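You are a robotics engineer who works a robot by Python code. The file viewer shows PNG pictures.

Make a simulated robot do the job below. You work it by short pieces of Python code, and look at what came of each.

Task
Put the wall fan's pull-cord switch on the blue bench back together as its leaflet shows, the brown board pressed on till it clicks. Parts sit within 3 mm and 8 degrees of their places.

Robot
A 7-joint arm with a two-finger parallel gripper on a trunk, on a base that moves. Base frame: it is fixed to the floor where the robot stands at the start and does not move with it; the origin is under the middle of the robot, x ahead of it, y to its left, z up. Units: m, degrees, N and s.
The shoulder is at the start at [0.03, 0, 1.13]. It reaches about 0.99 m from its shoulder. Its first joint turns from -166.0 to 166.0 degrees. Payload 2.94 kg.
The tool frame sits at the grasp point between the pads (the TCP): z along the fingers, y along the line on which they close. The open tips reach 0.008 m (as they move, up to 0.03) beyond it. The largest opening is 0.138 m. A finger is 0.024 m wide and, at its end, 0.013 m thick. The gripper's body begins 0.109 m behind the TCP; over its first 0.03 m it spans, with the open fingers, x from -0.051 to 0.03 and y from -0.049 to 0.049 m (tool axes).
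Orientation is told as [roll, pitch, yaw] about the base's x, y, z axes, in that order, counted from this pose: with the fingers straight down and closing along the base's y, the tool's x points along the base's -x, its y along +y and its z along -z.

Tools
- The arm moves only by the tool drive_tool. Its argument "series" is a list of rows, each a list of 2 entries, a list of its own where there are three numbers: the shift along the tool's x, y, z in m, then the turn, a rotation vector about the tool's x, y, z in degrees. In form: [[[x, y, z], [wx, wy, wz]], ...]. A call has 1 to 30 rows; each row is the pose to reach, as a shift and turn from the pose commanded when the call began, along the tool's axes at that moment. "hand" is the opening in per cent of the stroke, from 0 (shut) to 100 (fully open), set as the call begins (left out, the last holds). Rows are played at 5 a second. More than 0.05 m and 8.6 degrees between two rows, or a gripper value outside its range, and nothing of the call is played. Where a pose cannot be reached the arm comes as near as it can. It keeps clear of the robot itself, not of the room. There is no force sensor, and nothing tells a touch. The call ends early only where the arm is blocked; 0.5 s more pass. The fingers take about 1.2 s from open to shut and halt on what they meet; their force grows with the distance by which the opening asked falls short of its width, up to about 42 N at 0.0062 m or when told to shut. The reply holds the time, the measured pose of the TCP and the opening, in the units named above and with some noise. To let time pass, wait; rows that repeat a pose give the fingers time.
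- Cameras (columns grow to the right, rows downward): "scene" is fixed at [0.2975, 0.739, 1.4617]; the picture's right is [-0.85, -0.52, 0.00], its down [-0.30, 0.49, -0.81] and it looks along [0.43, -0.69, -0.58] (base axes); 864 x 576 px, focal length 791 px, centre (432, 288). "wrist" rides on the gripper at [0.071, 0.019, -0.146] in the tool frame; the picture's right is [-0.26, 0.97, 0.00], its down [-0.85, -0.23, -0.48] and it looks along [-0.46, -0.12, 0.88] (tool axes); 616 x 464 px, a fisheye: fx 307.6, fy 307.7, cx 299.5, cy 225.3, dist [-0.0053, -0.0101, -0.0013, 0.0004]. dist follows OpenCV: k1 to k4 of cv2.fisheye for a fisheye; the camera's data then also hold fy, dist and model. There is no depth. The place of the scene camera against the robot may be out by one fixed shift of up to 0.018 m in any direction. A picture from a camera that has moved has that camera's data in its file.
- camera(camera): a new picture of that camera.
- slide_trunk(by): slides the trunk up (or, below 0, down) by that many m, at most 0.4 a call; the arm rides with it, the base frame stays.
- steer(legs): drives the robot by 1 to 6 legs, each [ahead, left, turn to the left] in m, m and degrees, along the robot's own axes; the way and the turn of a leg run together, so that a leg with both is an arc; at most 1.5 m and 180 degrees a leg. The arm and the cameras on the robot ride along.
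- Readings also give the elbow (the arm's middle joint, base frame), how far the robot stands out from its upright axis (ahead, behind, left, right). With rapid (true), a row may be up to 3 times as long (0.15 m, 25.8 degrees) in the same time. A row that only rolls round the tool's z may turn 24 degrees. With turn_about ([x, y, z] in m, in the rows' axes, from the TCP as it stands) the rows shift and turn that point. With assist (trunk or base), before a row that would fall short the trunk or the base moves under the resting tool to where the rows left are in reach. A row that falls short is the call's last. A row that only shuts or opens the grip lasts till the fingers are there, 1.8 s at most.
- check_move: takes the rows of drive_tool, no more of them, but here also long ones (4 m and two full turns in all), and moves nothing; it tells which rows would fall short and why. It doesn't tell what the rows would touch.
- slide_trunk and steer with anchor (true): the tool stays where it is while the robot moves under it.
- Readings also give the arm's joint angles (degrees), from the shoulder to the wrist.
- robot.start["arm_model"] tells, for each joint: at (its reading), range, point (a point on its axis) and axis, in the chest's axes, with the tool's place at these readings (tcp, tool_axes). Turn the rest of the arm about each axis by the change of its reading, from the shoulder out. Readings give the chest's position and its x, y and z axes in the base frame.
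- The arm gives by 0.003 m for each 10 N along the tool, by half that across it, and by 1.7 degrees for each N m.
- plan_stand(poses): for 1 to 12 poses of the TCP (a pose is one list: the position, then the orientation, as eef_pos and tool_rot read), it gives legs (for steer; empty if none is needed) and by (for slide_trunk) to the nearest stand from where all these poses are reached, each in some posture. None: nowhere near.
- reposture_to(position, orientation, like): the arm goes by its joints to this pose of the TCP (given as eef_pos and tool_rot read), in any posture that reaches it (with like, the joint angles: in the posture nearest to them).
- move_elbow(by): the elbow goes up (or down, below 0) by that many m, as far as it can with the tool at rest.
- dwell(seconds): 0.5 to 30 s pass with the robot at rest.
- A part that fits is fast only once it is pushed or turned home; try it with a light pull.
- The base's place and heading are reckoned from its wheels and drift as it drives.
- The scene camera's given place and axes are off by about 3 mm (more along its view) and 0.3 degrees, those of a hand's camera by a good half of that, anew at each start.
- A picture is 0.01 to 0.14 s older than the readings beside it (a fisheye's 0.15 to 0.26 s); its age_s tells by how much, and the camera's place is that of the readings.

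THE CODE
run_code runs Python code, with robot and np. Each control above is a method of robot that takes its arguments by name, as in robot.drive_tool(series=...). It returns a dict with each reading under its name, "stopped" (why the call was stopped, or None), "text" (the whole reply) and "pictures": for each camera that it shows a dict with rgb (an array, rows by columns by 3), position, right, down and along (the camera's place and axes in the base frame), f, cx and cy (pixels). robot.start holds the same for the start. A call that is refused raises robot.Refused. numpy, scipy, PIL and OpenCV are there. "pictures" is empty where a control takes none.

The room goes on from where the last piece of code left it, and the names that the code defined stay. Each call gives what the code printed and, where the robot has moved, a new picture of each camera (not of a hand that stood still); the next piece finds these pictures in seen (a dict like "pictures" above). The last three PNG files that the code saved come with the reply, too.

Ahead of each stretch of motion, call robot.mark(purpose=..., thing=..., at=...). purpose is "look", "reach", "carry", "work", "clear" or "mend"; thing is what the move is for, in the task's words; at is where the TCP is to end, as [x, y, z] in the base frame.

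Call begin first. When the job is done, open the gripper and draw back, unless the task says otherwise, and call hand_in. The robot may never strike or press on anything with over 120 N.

Request:
begin()

```text
The code runs in /workdir/runs/start0.
time: 0.0
eef_pos: [0.4285, 0.0224, 1.1749]
tool_rot: [0.0, 0.0, 0.1]
gripper_width: 0.1381
joint angles: [11.6, 2.6, 15.3, 99.9, -0.7, 77.6, 3.9]
elbow: [0.0798, -0.0022, 1.4887]
trunk travel left (down, up): [-0.35, 0.104]
robot x, y, heading: [-0.0011, 0.0, 0.1]
stands out: [0.48, 0.283, 0.283, 0.283]
chest position: [-0.001, -0.0002, 1.1308]
chest axes: [[1.0, 0.0, 0.0], [0.0, 1.0, 0.0], [0.0, 0.0, 1.0]]
at 0 s; pictures: scene, wrist
```

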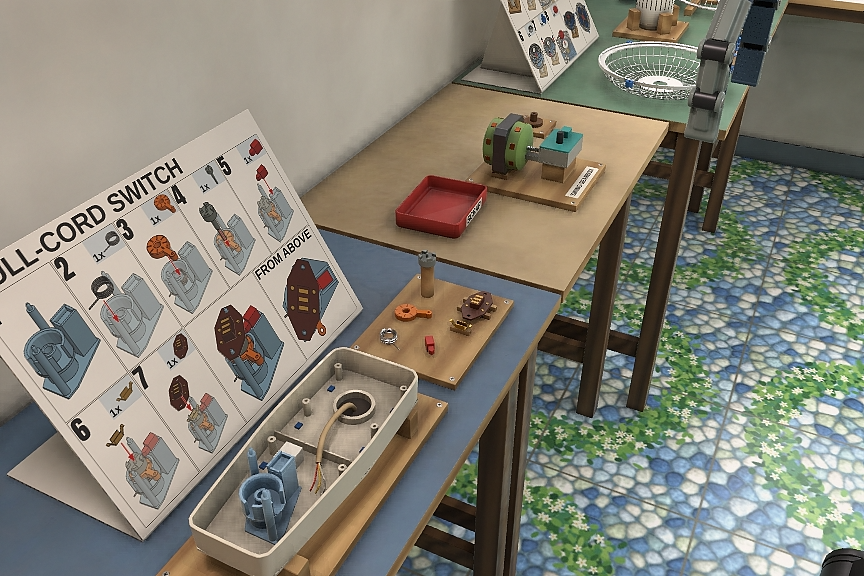

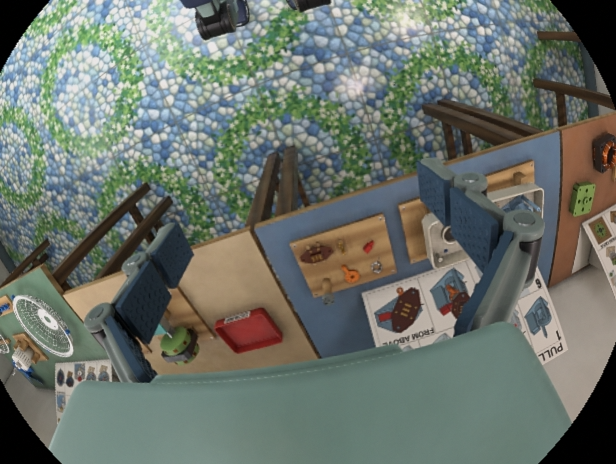

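```python
from PIL import Image
import cv2, os
print(robot.start.keys())
for k,v in robot.start.items():
    if k not in('pictures',): print(k,v)
for c,p in robot.start['pictures'].items():
    print(c,{k:v for k,v in p.items() if k!='rgb'})
def crop(p,box,s,name):
    rgb=p['rgb'] if isinstance(p,dict) else p
    im=Image.fromarray(np.asarray(rgb,dtype=np.uint8)).crop(box)
    im=im.resize((int(im.width*s),int(im.height*s)),Image.LANCZOS); im.save(name)
S0=robot.start['pictures']['scene']
crop(S0,(0,100,370,550),3,'a.png')
crop(S0,(350,235,530,395),7,'b.png')
crop(S0,(200,410,350,570),7,'c.png')
print(os.getcwd(),os.listdir('.'))
```

```text
dict_keys(['stopped', 'text', 'time', 'eef_pos', 'tool_rot', 'gripper_width', 'joint angles', 'elbow', 'trunk travel left (down, up)', 'robot x, y, heading', 'stands out', 'chest position', 'chest axes', 'pictures', 'arm_model'])
stopped None
text time: 0.0
eef_pos: [0.4285, 0.0224, 1.1749]
tool_rot: [0.0, 0.0, 0.1]
gripper_width: 0.1381
joint angles: [11.6, 2.6, 15.3, 99.9, -0.7, 77.6, 3.9]
elbow: [0.0798, -0.0022, 1.4887]
trunk travel left (down, up): [-0.35, 0.104]
robot x, y, heading: [-0.0011, 0.0, 0.1]
stands out: [0.48, 0.283, 0.283, 0.283]
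chest position: [-0.001, -0.0002, 1.1308]
chest axes: [[1.0, 0.0, 0.0], [0.0, 1.0, 0.0], [0.0, 0.0, 1.0]]
time 0.0
eef_pos [0.4285, 0.0224, 1.1749]
tool_rot [0.0, 0.0, 0.1]
gripper_width 0.1381
joint angles [11.6, 2.6, 15.3, 99.9, -0.7, 77.6, 3.9]
elbow [0.0798, -0.0022, 1.4887]
trunk travel left (down, up) [-0.35, 0.104]
robot x, y, heading [-0.0011, 0.0, 0.1]
stands out [0.48, 0.283, 0.283, 0.283]
chest position [-0.001, -0.0002, 1.1308]
chest axes [[1.0, 0.0, 0.0], [0.0, 1.0, 0.0], [0.0, 0.0, 1.0]]
arm_model {'at': [11.56, 2.64, 15.32, 99.86, -0.72, 77.59, 3.9], 'range': [[-164.0, 164.0], [-84.0, 118.0], [-147.0, 147.0], [2.0, 147.0], [-164.0, 164.0], [-115.0, 115.0], [-172.0, 172.0]], 'point': [[0.03, 0.0, -0.14], [0.03, 0.0, 0.0], [0.0349, -0.001, 0.1079], [0.0804, -0.0011, 0.3581], [0.1969, 0.0064, 0.3674], [0.4288, 0.0222, 0.3163], [0.4288, 0.0222, 0.2463]], 'axis': [[0.0, 0.0, -1.0], [0.2005, 0.9797, 0.0], [0.0452, -0.0092, 0.9989], [-0.0652, 0.9978, 0.0122], [0.9744, 0.0663, -0.2149], [-0.0679, 0.9977, -0.0001], [0.0, -0.0001, -1.0]], 'slides': [False, False, False, False, False, False, False], 'tcp': [0.4288, 0.0222, 0.0443], 'tool_axes': [[-1.0, 0.0, 0.0], [0.0, 1.0, -0.0001], [0.0, -0.0001, -1.0]]}
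scene {'position': array([0.2975, 0.739 , 1.4617]), 'right': array([-0.8516, -0.5242,  0.    ]), 'down': array([-0.3038,  0.4935, -0.815 ]), 'along': array([ 0.4272, -0.694 , -0.5795]), 'f': 791.3, 'cx': 432.0, 'cy': 288.0, 'age_s': 0.029}
wrist {'position': array([0.3567, 0.0413, 1.3192]), 'right': array([ 2.631e-01,  9.648e-01, -9.000e-04]), 'down': array([ 0.8487, -0.231 ,  0.4757]), 'along': array([ 0.4587, -0.1259, -0.8797]), 'f': 307.6, 'cx': 299.5, 'cy': 225.3, 'fy': 307.7, 'dist': array([-0.0053, -0.0101, -0.0013,  0.0004]), 'model': 'fisheye', 'age_s': 0.252}
/workdir/runs/start0 ['now.json', '.link', '.new', 'a.png', '.mark', 'c.png', '.shown', 'printed.txt', 'pics', 'b.png']
at 0 s; pictures: a.png, b.png, c.png
```

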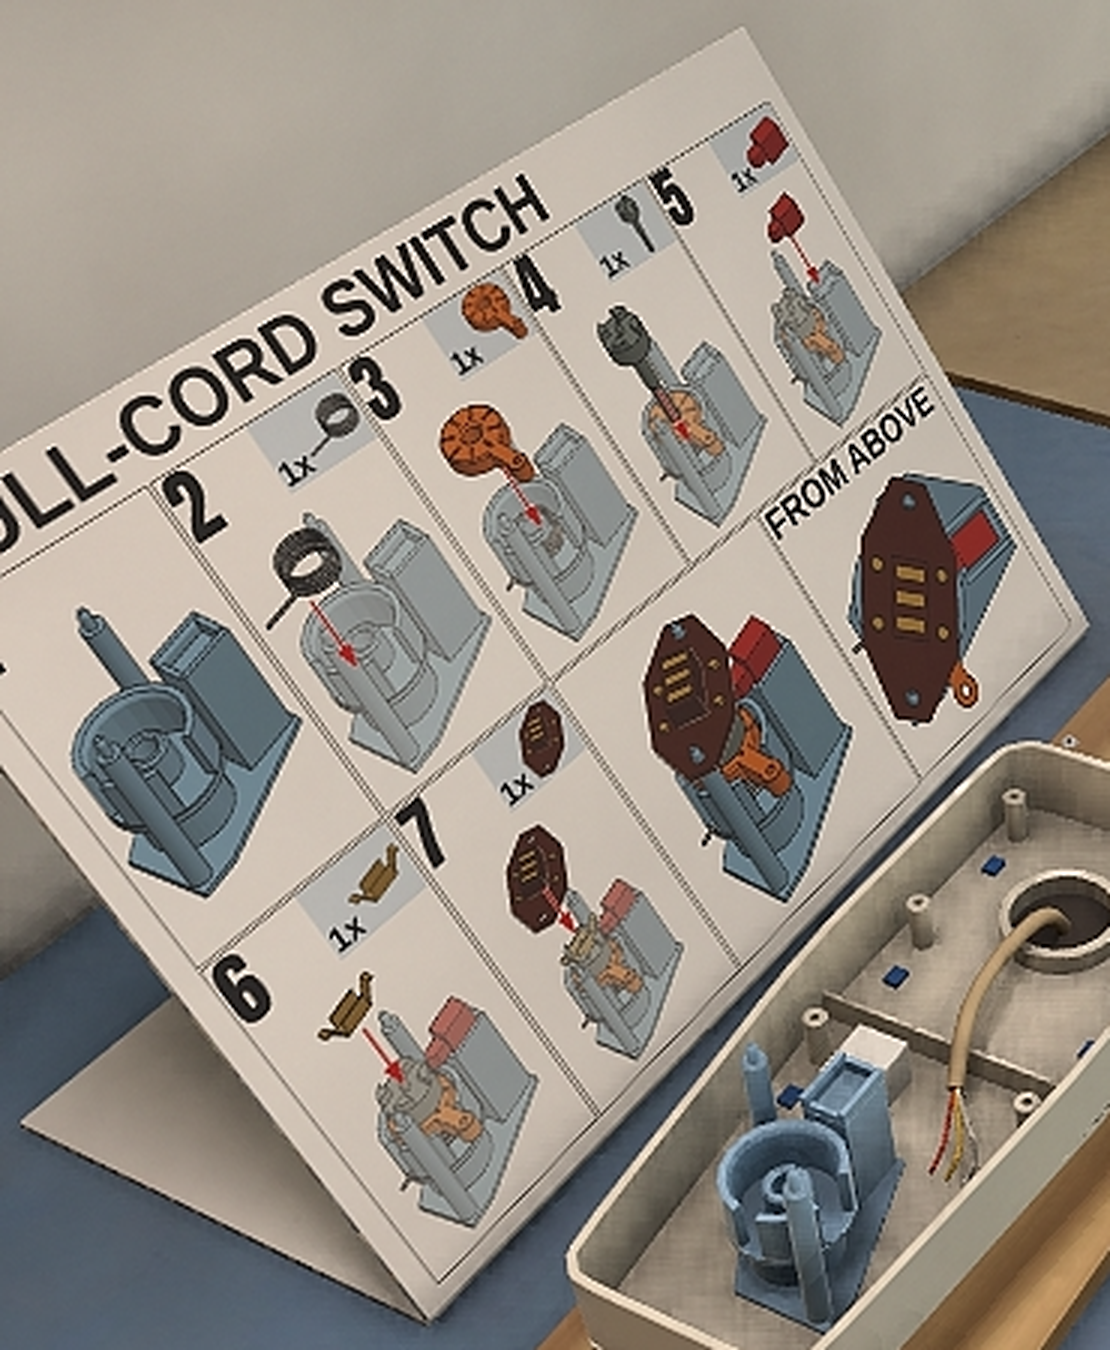

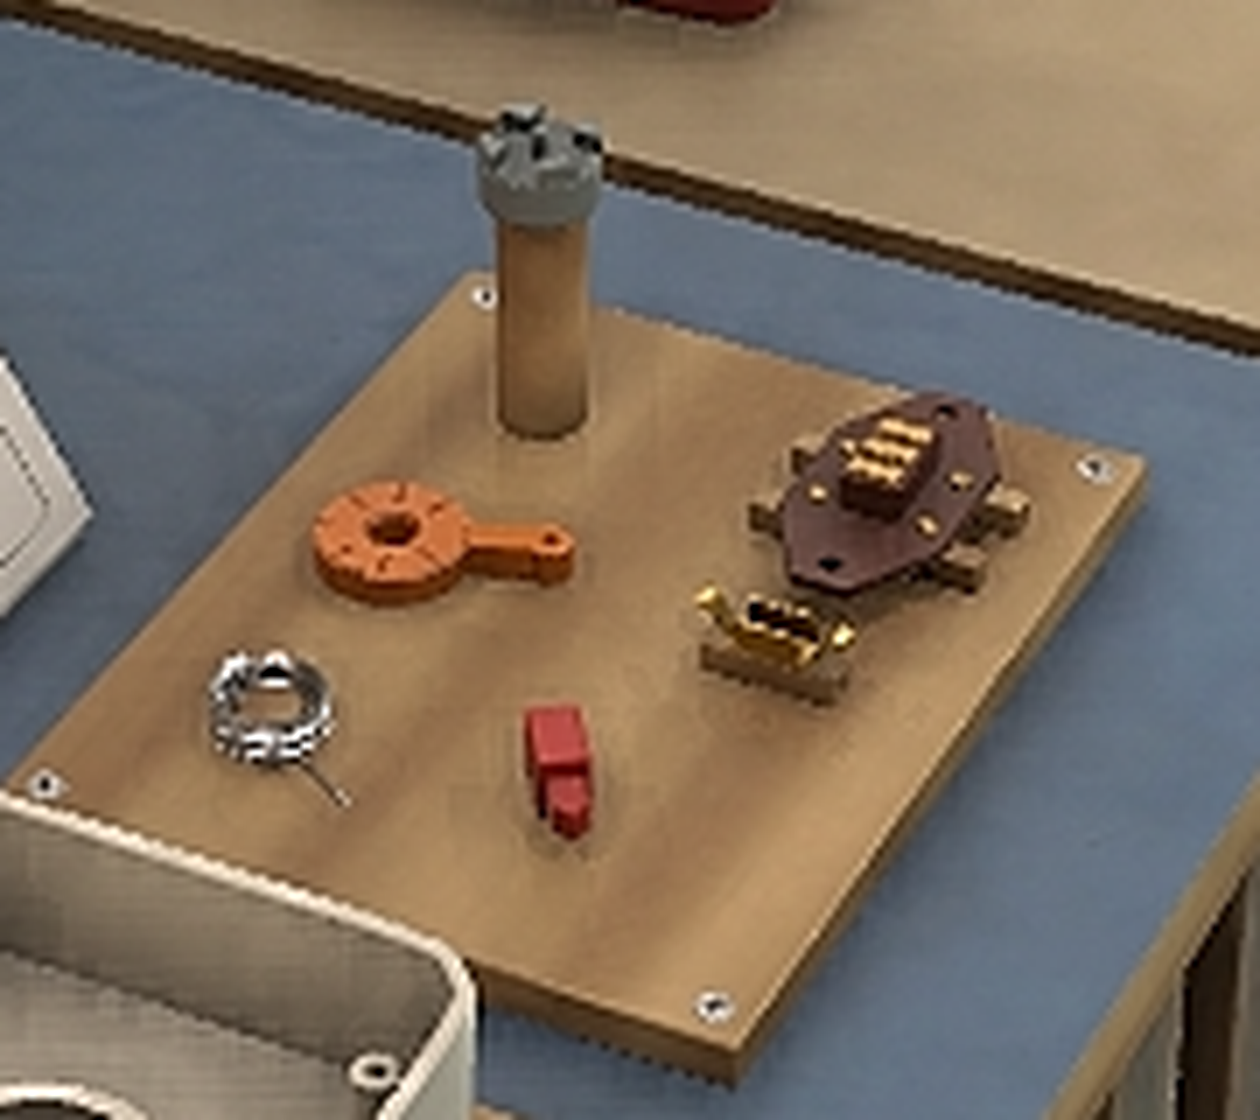

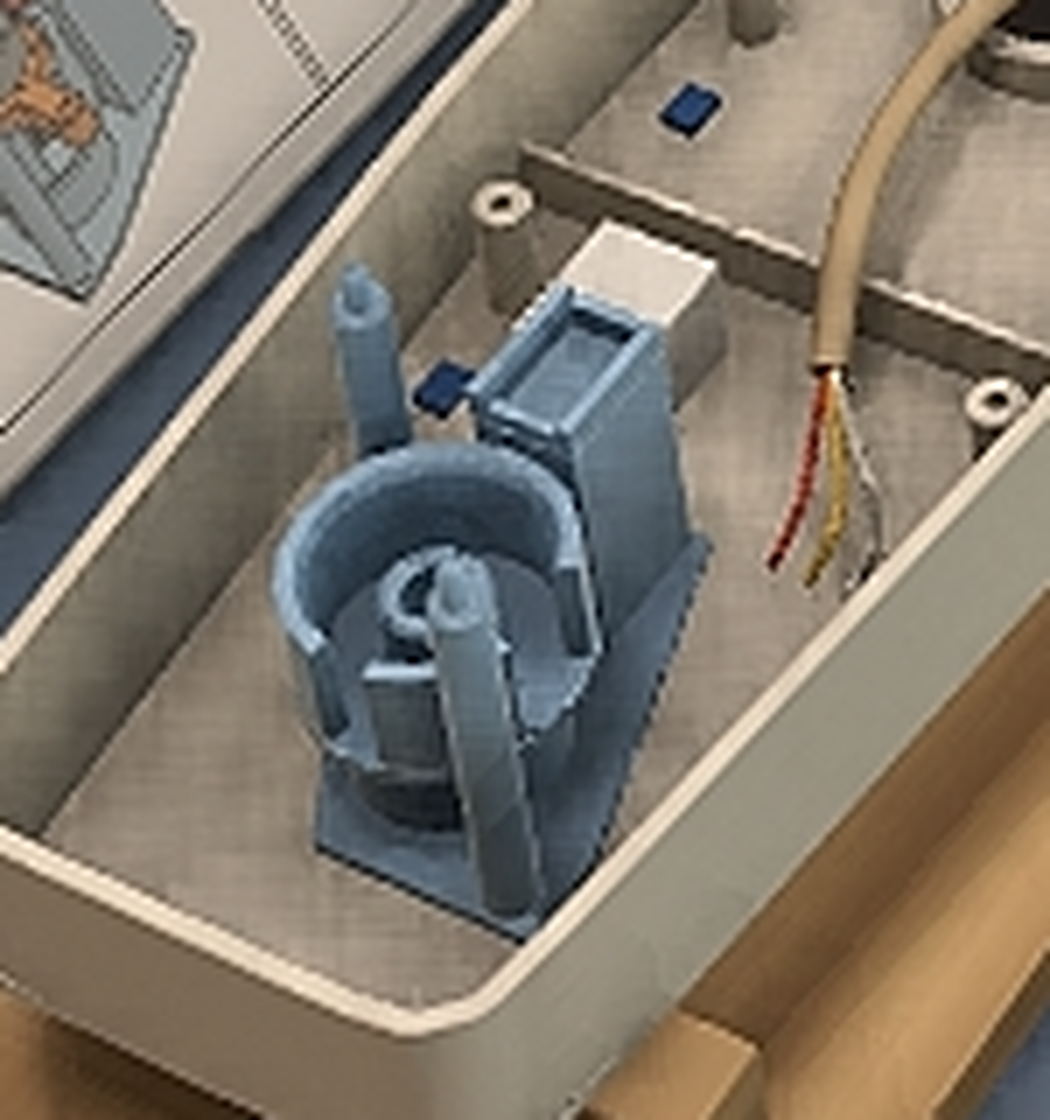

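```python
def snap(cam,n=8):
    ps=[robot.camera(camera=cam)['pictures'][cam] for i in range(n)]
    p=dict(ps[-1]); p['rgb']=np.mean([q['rgb'].astype(float) for q in ps],0).round().astype(np.uint8)
    for k in('position','right','down','along'): p[k]=np.mean([q[k] for q in ps],0)
    return p
S0=snap('scene',10); W0=snap('wrist',6)
print(S0['position'],W0['position'])
# leaflet corners
src=np.float32([[247.5,109],[363,308],[143,540],[-62,275]])
# use inner lines
src=np.float32([[256,133.5],[355.5,309],[145.5,527],[50,262]])
dst=np.float32([[2000,0],[2000,1100],[0,1100],[400,0]])
H=cv2.getPerspectiveTransform(src,dst+np.float32([50,50]))
im=cv2.warpPerspective(S0['rgb'],H,(2100,1200),flags=cv2.INTER_LANCZOS4)
Image.fromarray(im).save('a.png')
crop(W0,(270,140,590,380),4,'b.png')
```

```text
[0.2975 0.739  1.4617] [0.3567 0.0413 1.3192]
at 0 s; pictures: b.png
```

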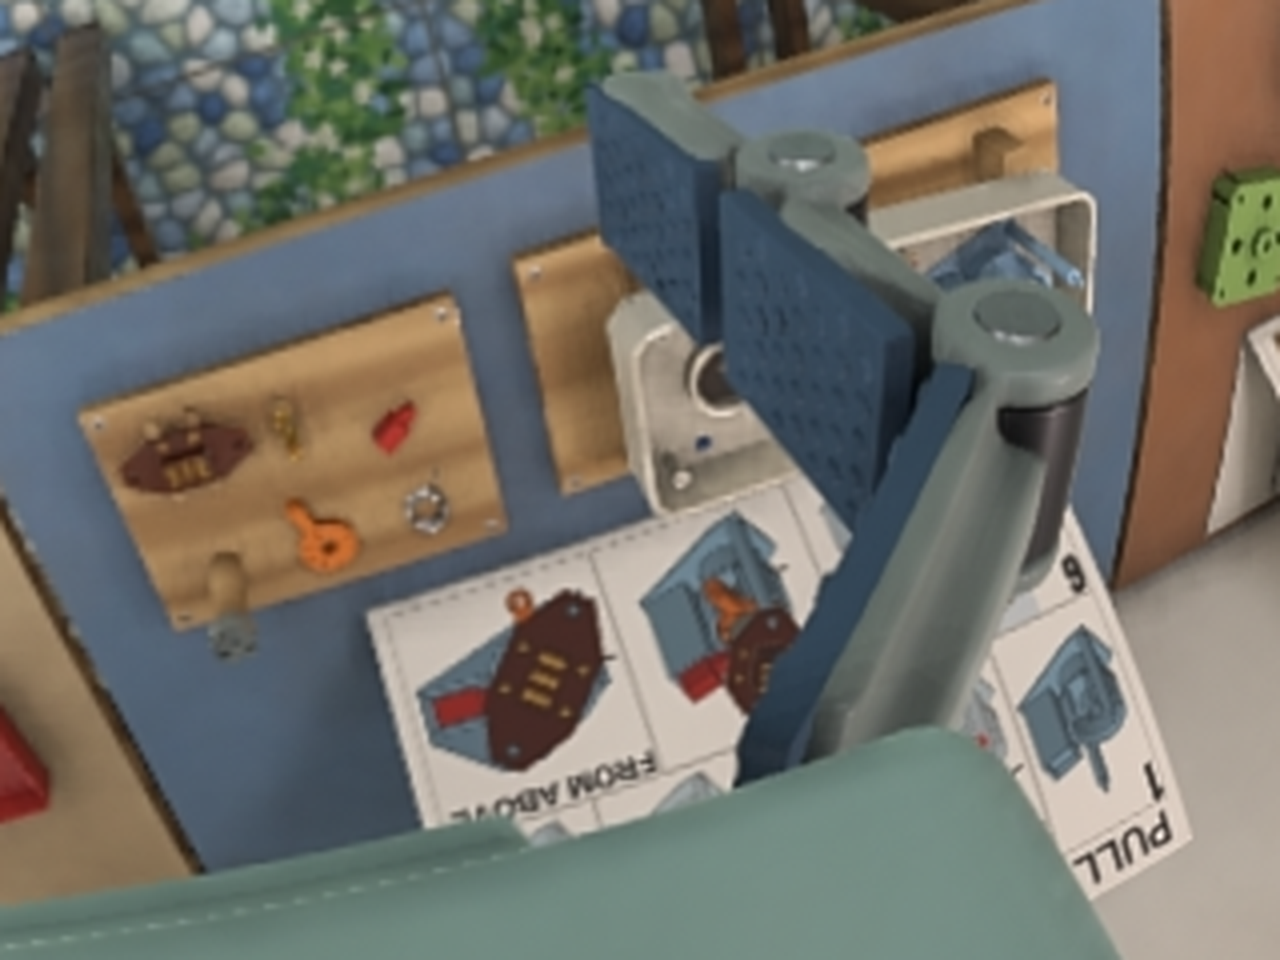

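View /workdir/runs/start0/a.png

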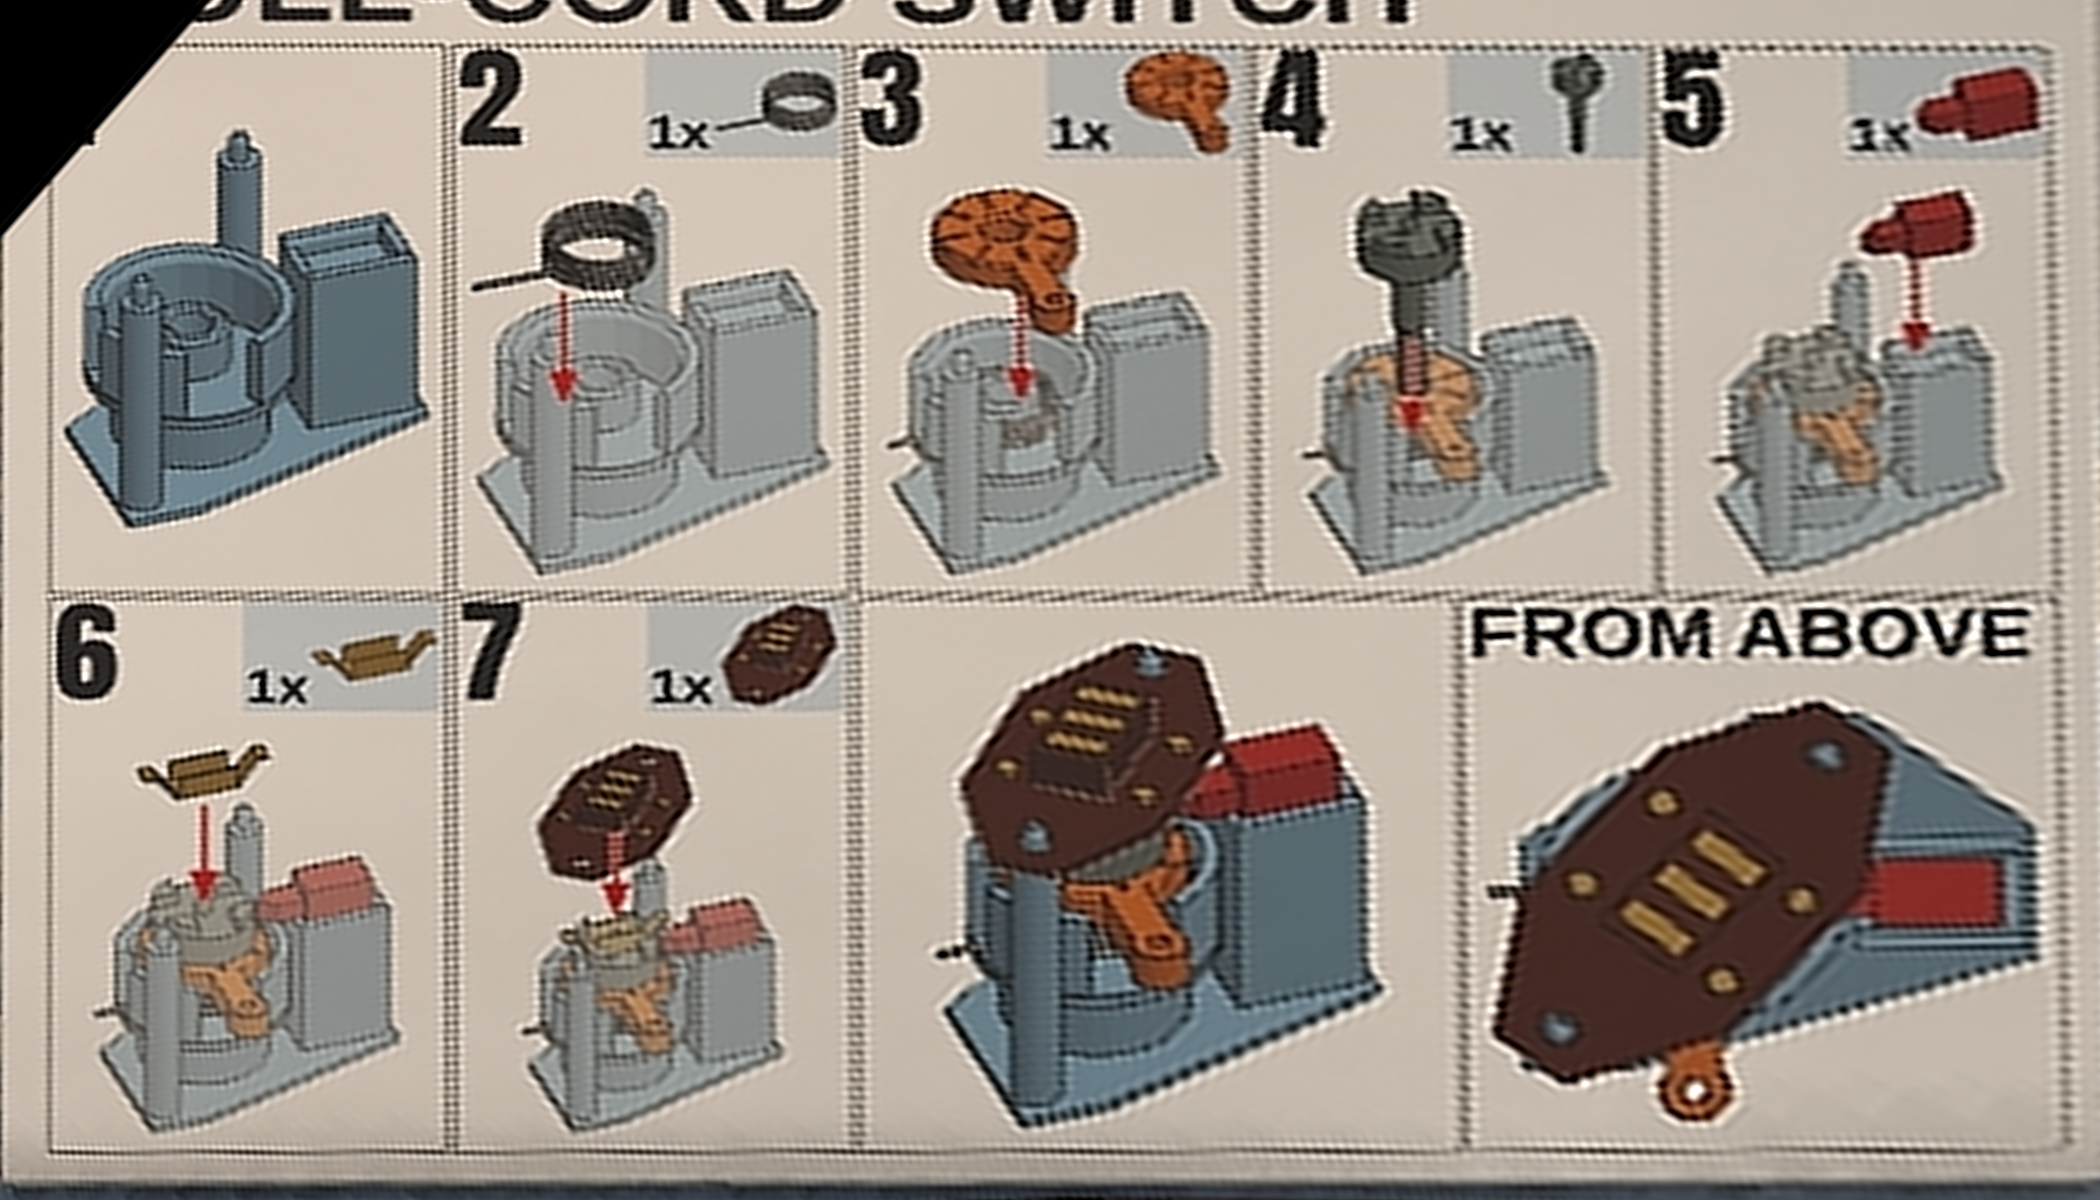

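```python
from scipy.spatial.transform import Rotation as Rot
from scipy.optimize import least_squares
np.set_printoptions(precision=4,suppress=True,linewidth=150)
def camR(p): 
    M=np.array([p['right'],p['down'],p['along']]).T
    U,_,Vt=np.linalg.svd(M); return U@Vt
def ray(p,uv):
    u,v=uv
    if p.get('model')=='fisheye':
        x=(u-p['cx'])/p['f']; y=(v-p['cy'])/p['fy']; td=np.hypot(x,y); t=td; k=p['dist']
        for i in range(10): t=td/(1+k[0]*t**2+k[1]*t**4+k[2]*t**6+k[3]*t**8)
        d=np.array([x/max(td,1e-9)*np.sin(t),y/max(td,1e-9)*np.sin(t),np.cos(t)])
    else: d=np.array([(u-p['cx'])/p['f'],(v-p['cy'])/p['f'],1.])
    d=camR(p)@d; return d/np.linalg.norm(d)
def proj(p,X):
    X=np.asarray(X,float); c=(X-p['position'])@camR(p)
    if p.get('model')=='fisheye':
        r=np.hypot(c[...,0],c[...,1])+1e-12; t=np.arctan2(r,c[...,2]); k=p['dist']
        td=t*(1+k[0]*t**2+k[1]*t**4+k[2]*t**6+k[3]*t**8)
        return np.stack([p['cx']+p['f']*td*c[...,0]/r,p['cy']+p['fy']*td*c[...,1]/r],-1)
    return np.stack([p['cx']+p['f']*c[...,0]/c[...,2],p['cy']+p['f']*c[...,1]/c[...,2]],-1)
def atz(p,uv,z):
    d=ray(p,uv); return p['position']+d*(z-p['position'][2])/d[2]
def tri(obs):
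    A=np.zeros((3,3));b=np.zeros(3)
    for p,uv in obs:
        d=ray(p,uv);M=np.eye(3)-np.outer(d,d);A+=M;b+=M@p['position']
    X=np.linalg.solve(A,b)
    return X,[np.round(proj(p,X)-uv,1) for p,uv in obs]
sb=lambda u,v:(350+u/7-.5,235+v/7-.5); wb=lambda u,v:(270+u/4-.5,140+v/4-.5); sc=lambda u,v:(200+u/7-.5,410+v/7-.5)
for n,a,b in [('s1',sb(1094,467),wb(98,425)),('s2',sb(712,1005),wb(443,315)),('s3',sb(45,785),wb(492,525)),('s4',sb(484,296),wb(183,620)),
  ('lever',sb(392,527),wb(329,546)),('spring',sb(270,695),wb(425,510)),('rotor',sb(540,148),wb(235,638)),('board',sb(888,452),wb(188,469)),('pawl',sb(556,735),wb(390,434)),('brass',sb(780,620),wb(286,428)),('pin',sc(458,585),wb(1076,278))]:
    print(n,*tri([(S0,a),(W0,b)]))
for uv in [(247.5,109),(363,308),(143,540)]: print(atz(S0,uv,0.76))
```

```text
s1 [ 0.6628 -0.0526  0.8201] [array([2.5, 2.4]), array([0.5, 2.4])]
s2 [0.6478 0.1195 0.8193] [array([2.8, 2.6]), array([0.5, 2.3])]
s3 [0.7819 0.1301 0.8165] [array([2.5, 3.1]), array([0.4, 2.3])]
s4 [ 0.7981 -0.0433  0.8164] [array([2. , 2.7]), array([0.3, 2.2])]
lever [0.7633 0.0425 0.8254] [array([2.7, 3.3]), array([0.5, 2.7])]
spring [0.7558 0.0949 0.8238] [array([2.8, 3.3]), array([0.5, 2.6])]
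rotor [ 0.7633 -0.0115  0.8803] [array([2.9, 3.9]), array([0.5, 3.3])]
board [ 0.6882 -0.0149  0.8369] [array([2.7, 2.8]), array([0.5, 2.6])]
pawl [0.7009 0.0834 0.8298] [array([3.2, 3.4]), array([0.6, 3. ])]
brass [0.6824 0.0349 0.8314] [array([3.2, 3.2]), array([0.6, 3. ])]
pin [0.6591 0.4238 0.9114] [array([3.9, 4.2]), array([0.6, 2.6])]
[ 1.5307 -0.4746  0.76  ]
[ 0.8749 -0.0045  0.76  ]
[0.834  0.4501 0.76  ]
at 0 s; pictures: none, as the robot has not moved
```

```python
im=cv2.warpPerspective(S0['rgb'],H,(2100,1200),flags=cv2.INTER_CUBIC)
im=cv2.GaussianBlur(im,(0,0),2)
crop(im,(40,40,1260,600),1.5,'a.png')
crop(S0,(225,440,315,550),12,'b.png')
crop(S0,(370,240,505,365),10,'c.png')
poses=[[0.76,0.095,0.85,0,0,0],[0.76,-0.01,0.95,0,0,0],[0.68,0.40,0.93,0,0,0],[0.68,0.40,1.03,0,0,0],[0.68,0.40,0.93,0,0,80],[0.68,0.40,0.93,0,0,-80],[0.69,-0.01,0.85,0,0,90]]
print(robot.plan_stand(poses=poses))
```

```text
{'stopped': None, 'text': 'legs: [[0.225, 0.075, 0.0]]\nby: 0.0', 'legs': [[0.225, 0.075, 0.0]], 'by': 0.0, 'pictures': {}}
at 0 s; pictures: scene, wrist, a.png, b.png, c.png
```

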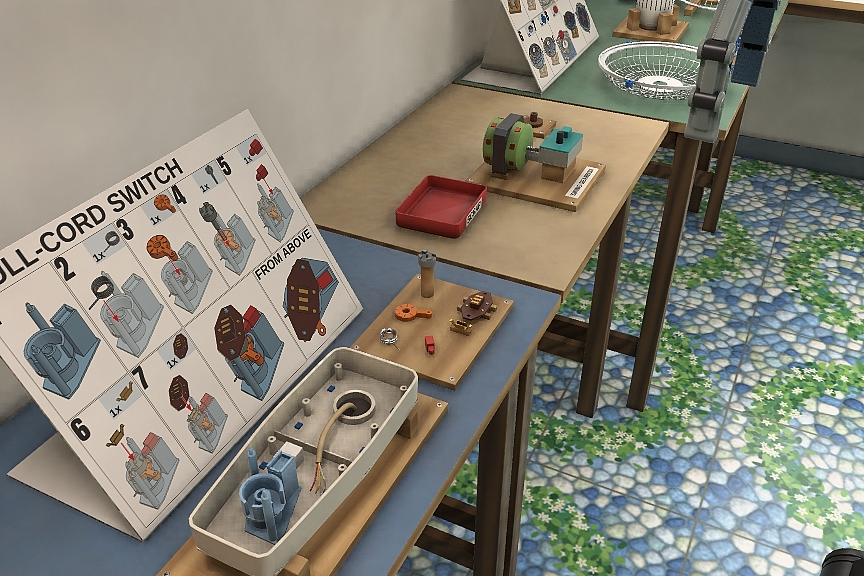

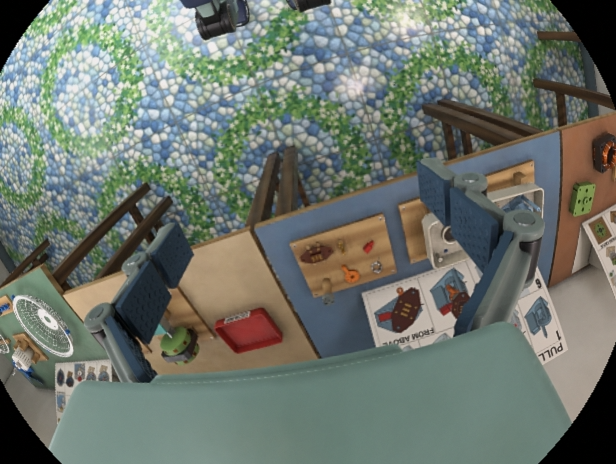

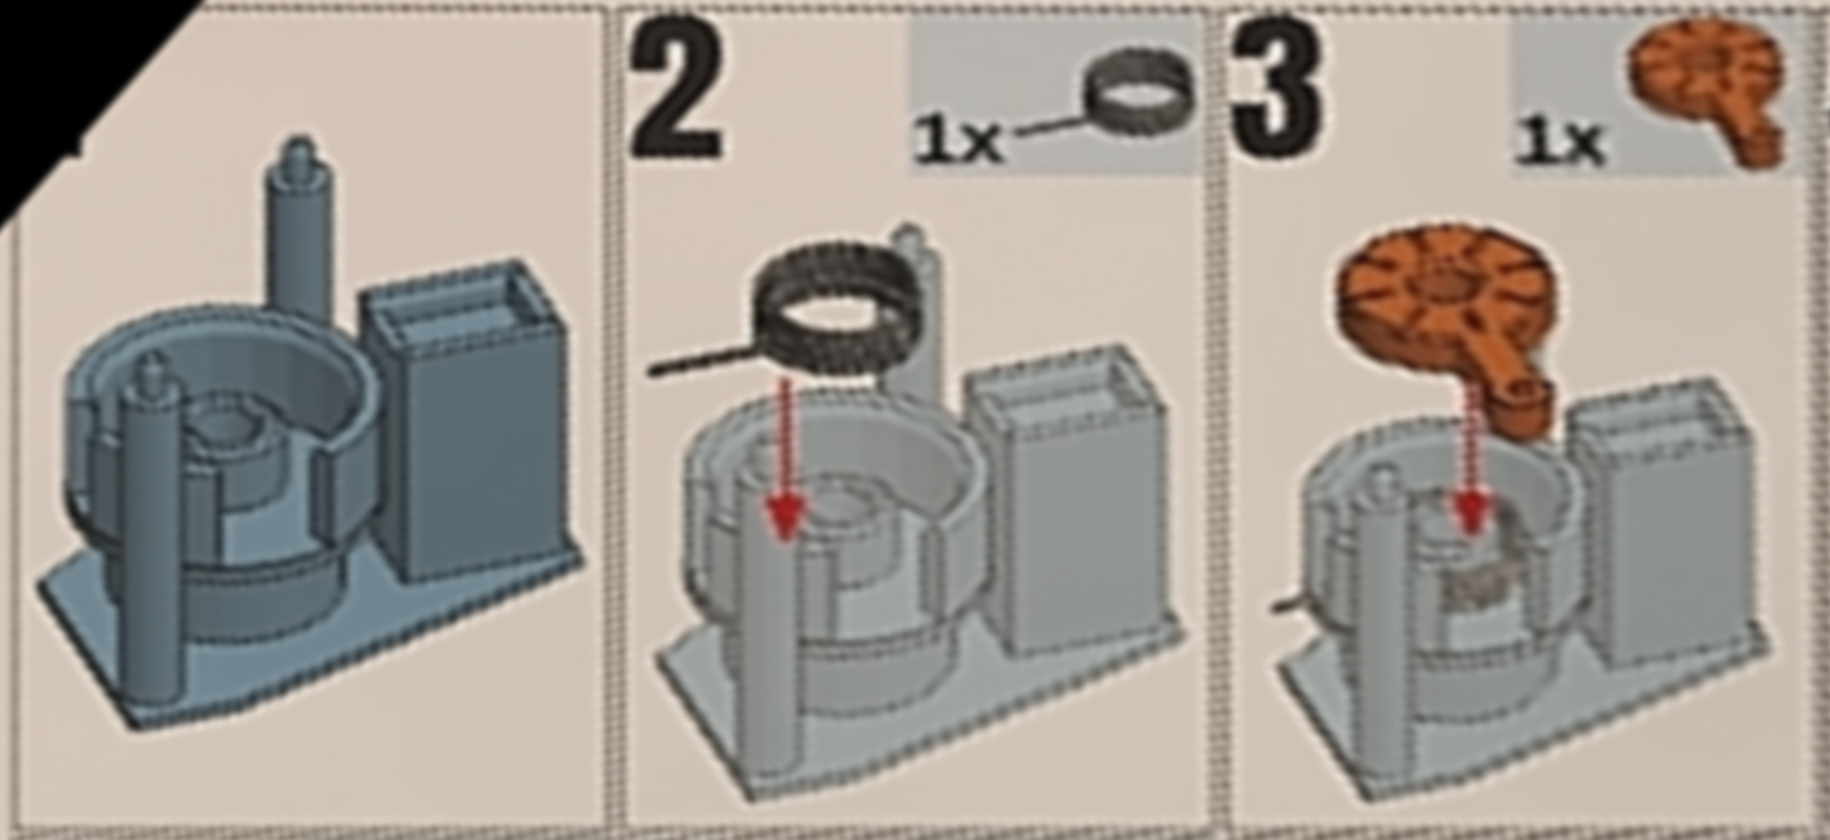

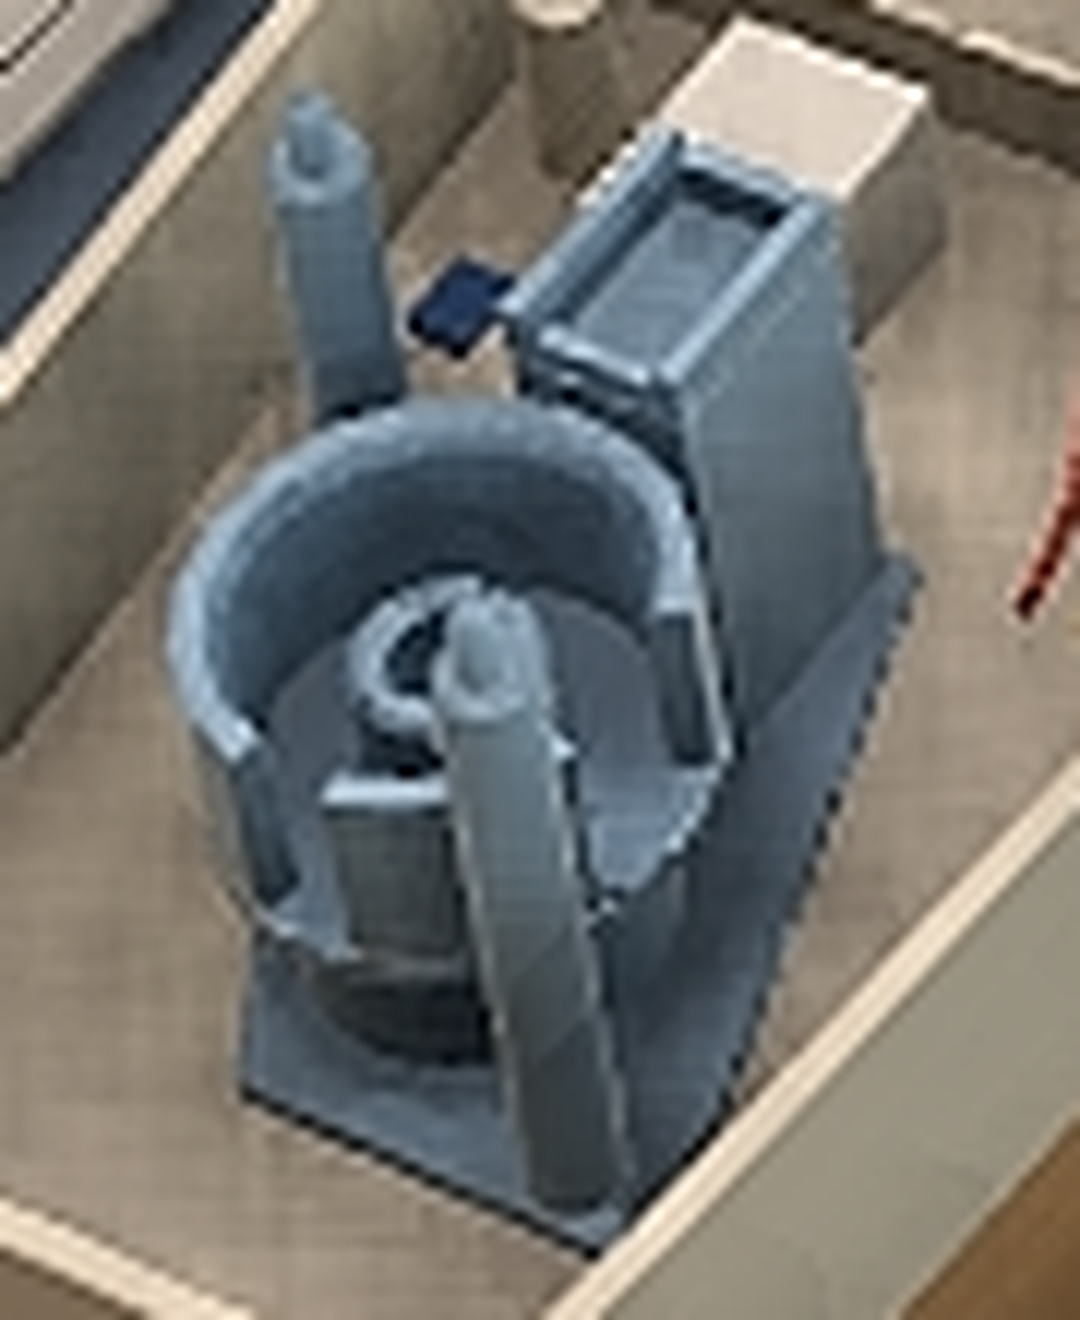

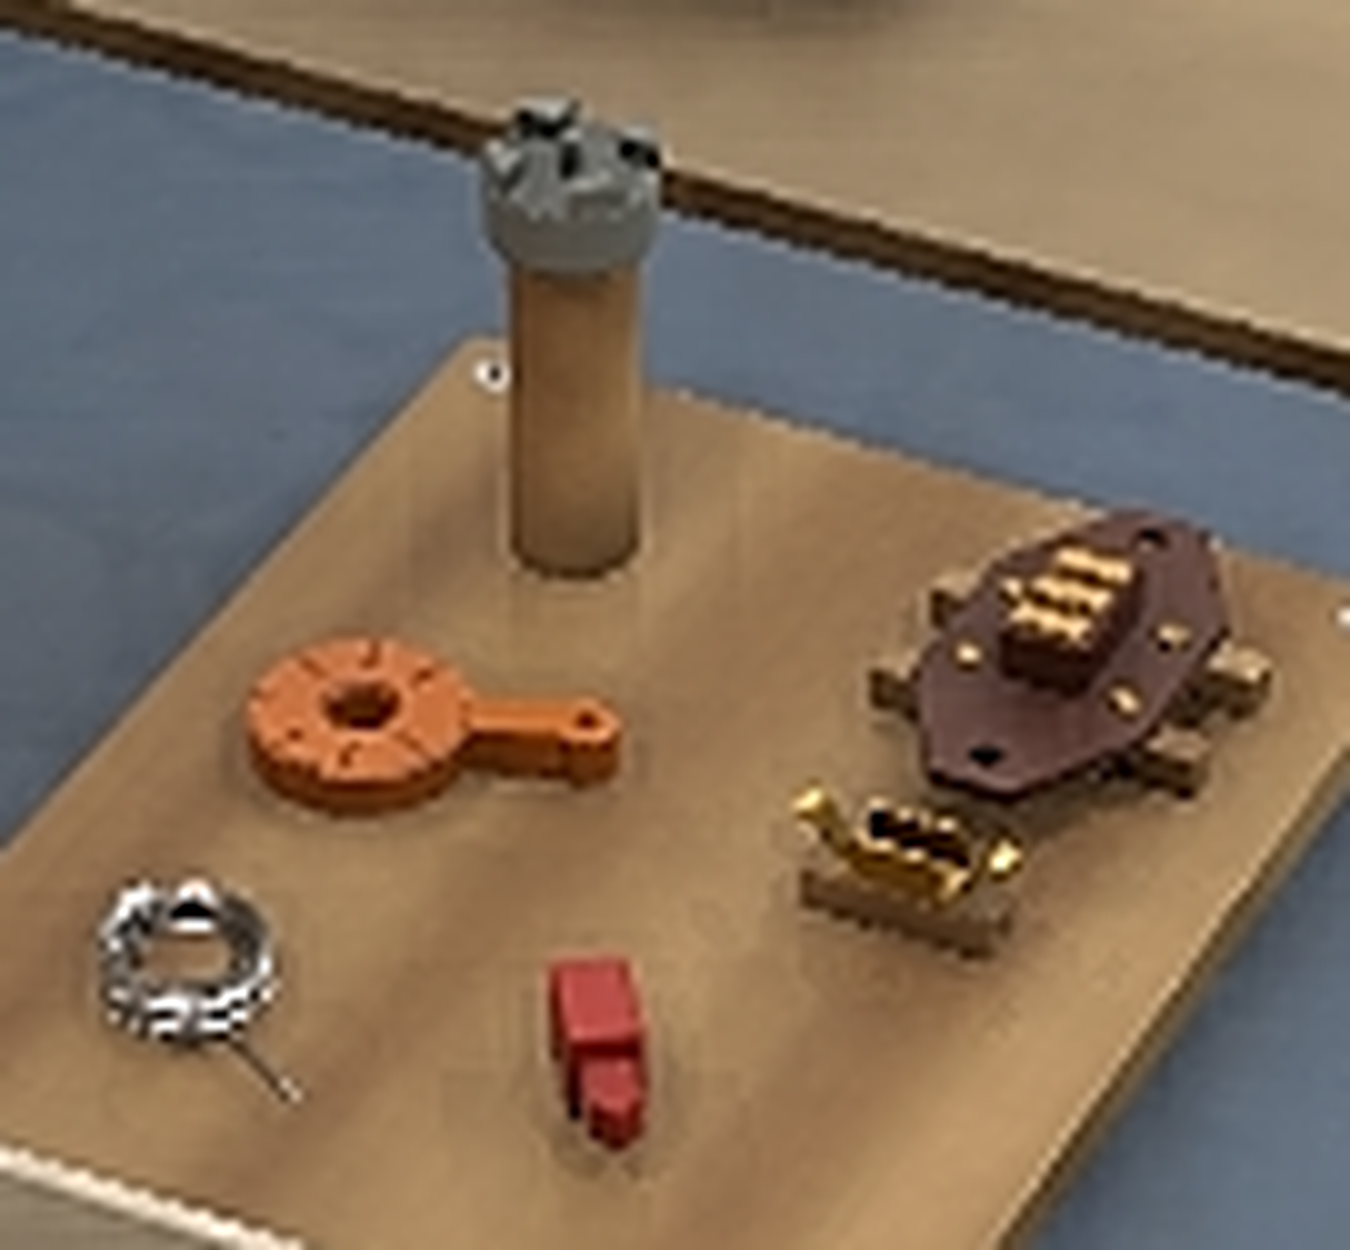

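```python
R0=np.diag([-1.,1,-1])
def Rof(rpy): return Rot.from_euler('xyz',rpy,degrees=True).as_matrix()@R0
robot.mark(purpose="reach",thing="spring",at=[0.63,0.20,1.175])
r=robot.steer(legs=[[0.20,0.18,0]])
print(r['text'])
rr=[robot.camera(camera='wrist') for i in range(6)]
print(rr[0].keys())
for q in rr: print(q.get('eef_pos'),q.get('tool_rot'),q['pictures']['wrist']['position'],q['pictures']['wrist']['along'],q.get('time'))
```

```text
time: 2.4
eef_pos: [0.6314, 0.2093, 1.1739]
tool_rot: [0.0, 0.0, 0.1]
gripper_width: 0.1381
joint angles: [11.6, 2.6, 15.3, 99.9, -0.7, 77.6, 3.9]
elbow: [0.2837, 0.1867, 1.4863]
trunk travel left (down, up): [-0.35, 0.104]
robot x, y, heading: [0.2009, 0.1873, 0.1]
stands out: [0.48, 0.283, 0.283, 0.283]
chest position: [0.2016, 0.1868, 1.1291]
chest axes: [[1.0, -0.0006, -0.0001], [0.0006, 1.0, 0.0], [0.0001, 0.0, 1.0]]
dict_keys(['stopped', 'text', 'taken', 'pictures'])
None None [0.559  0.2277 1.3193] [ 0.4592 -0.1242 -0.8796] None
None None [0.559  0.2277 1.3193] [ 0.4592 -0.1242 -0.8796] None
None None [0.559  0.2277 1.3193] [ 0.4592 -0.1242 -0.8796] None
None None [0.559  0.2277 1.3193] [ 0.4592 -0.1242 -0.8796] None
None None [0.559  0.2277 1.3193] [ 0.4592 -0.1242 -0.8796] None
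None None [0.559  0.2277 1.3193] [ 0.4592 -0.1242 -0.8796] None
at 2 s; pictures: scene, wrist
```

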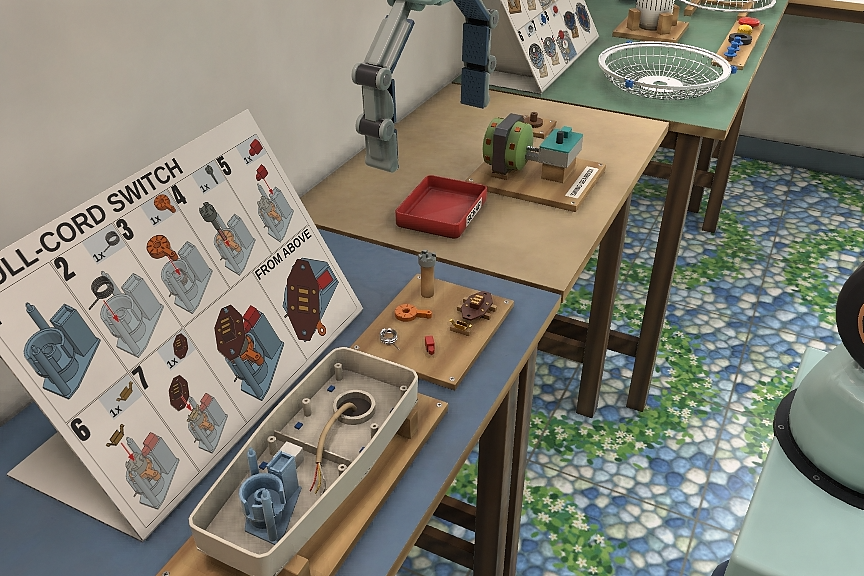

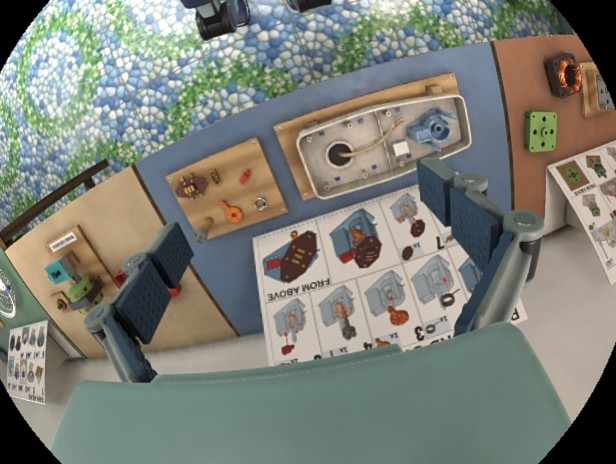

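```python
S1=snap('scene',8); W1=snap('wrist',8)
crop(W1,(155,125,300,250),8,'a.png')
crop(W1,(380,70,490,170),10,'b.png')
crop(W1,(250,190,440,370),7,'c.png')
```

```text
at 2 s; pictures: a.png, b.png, c.png
```

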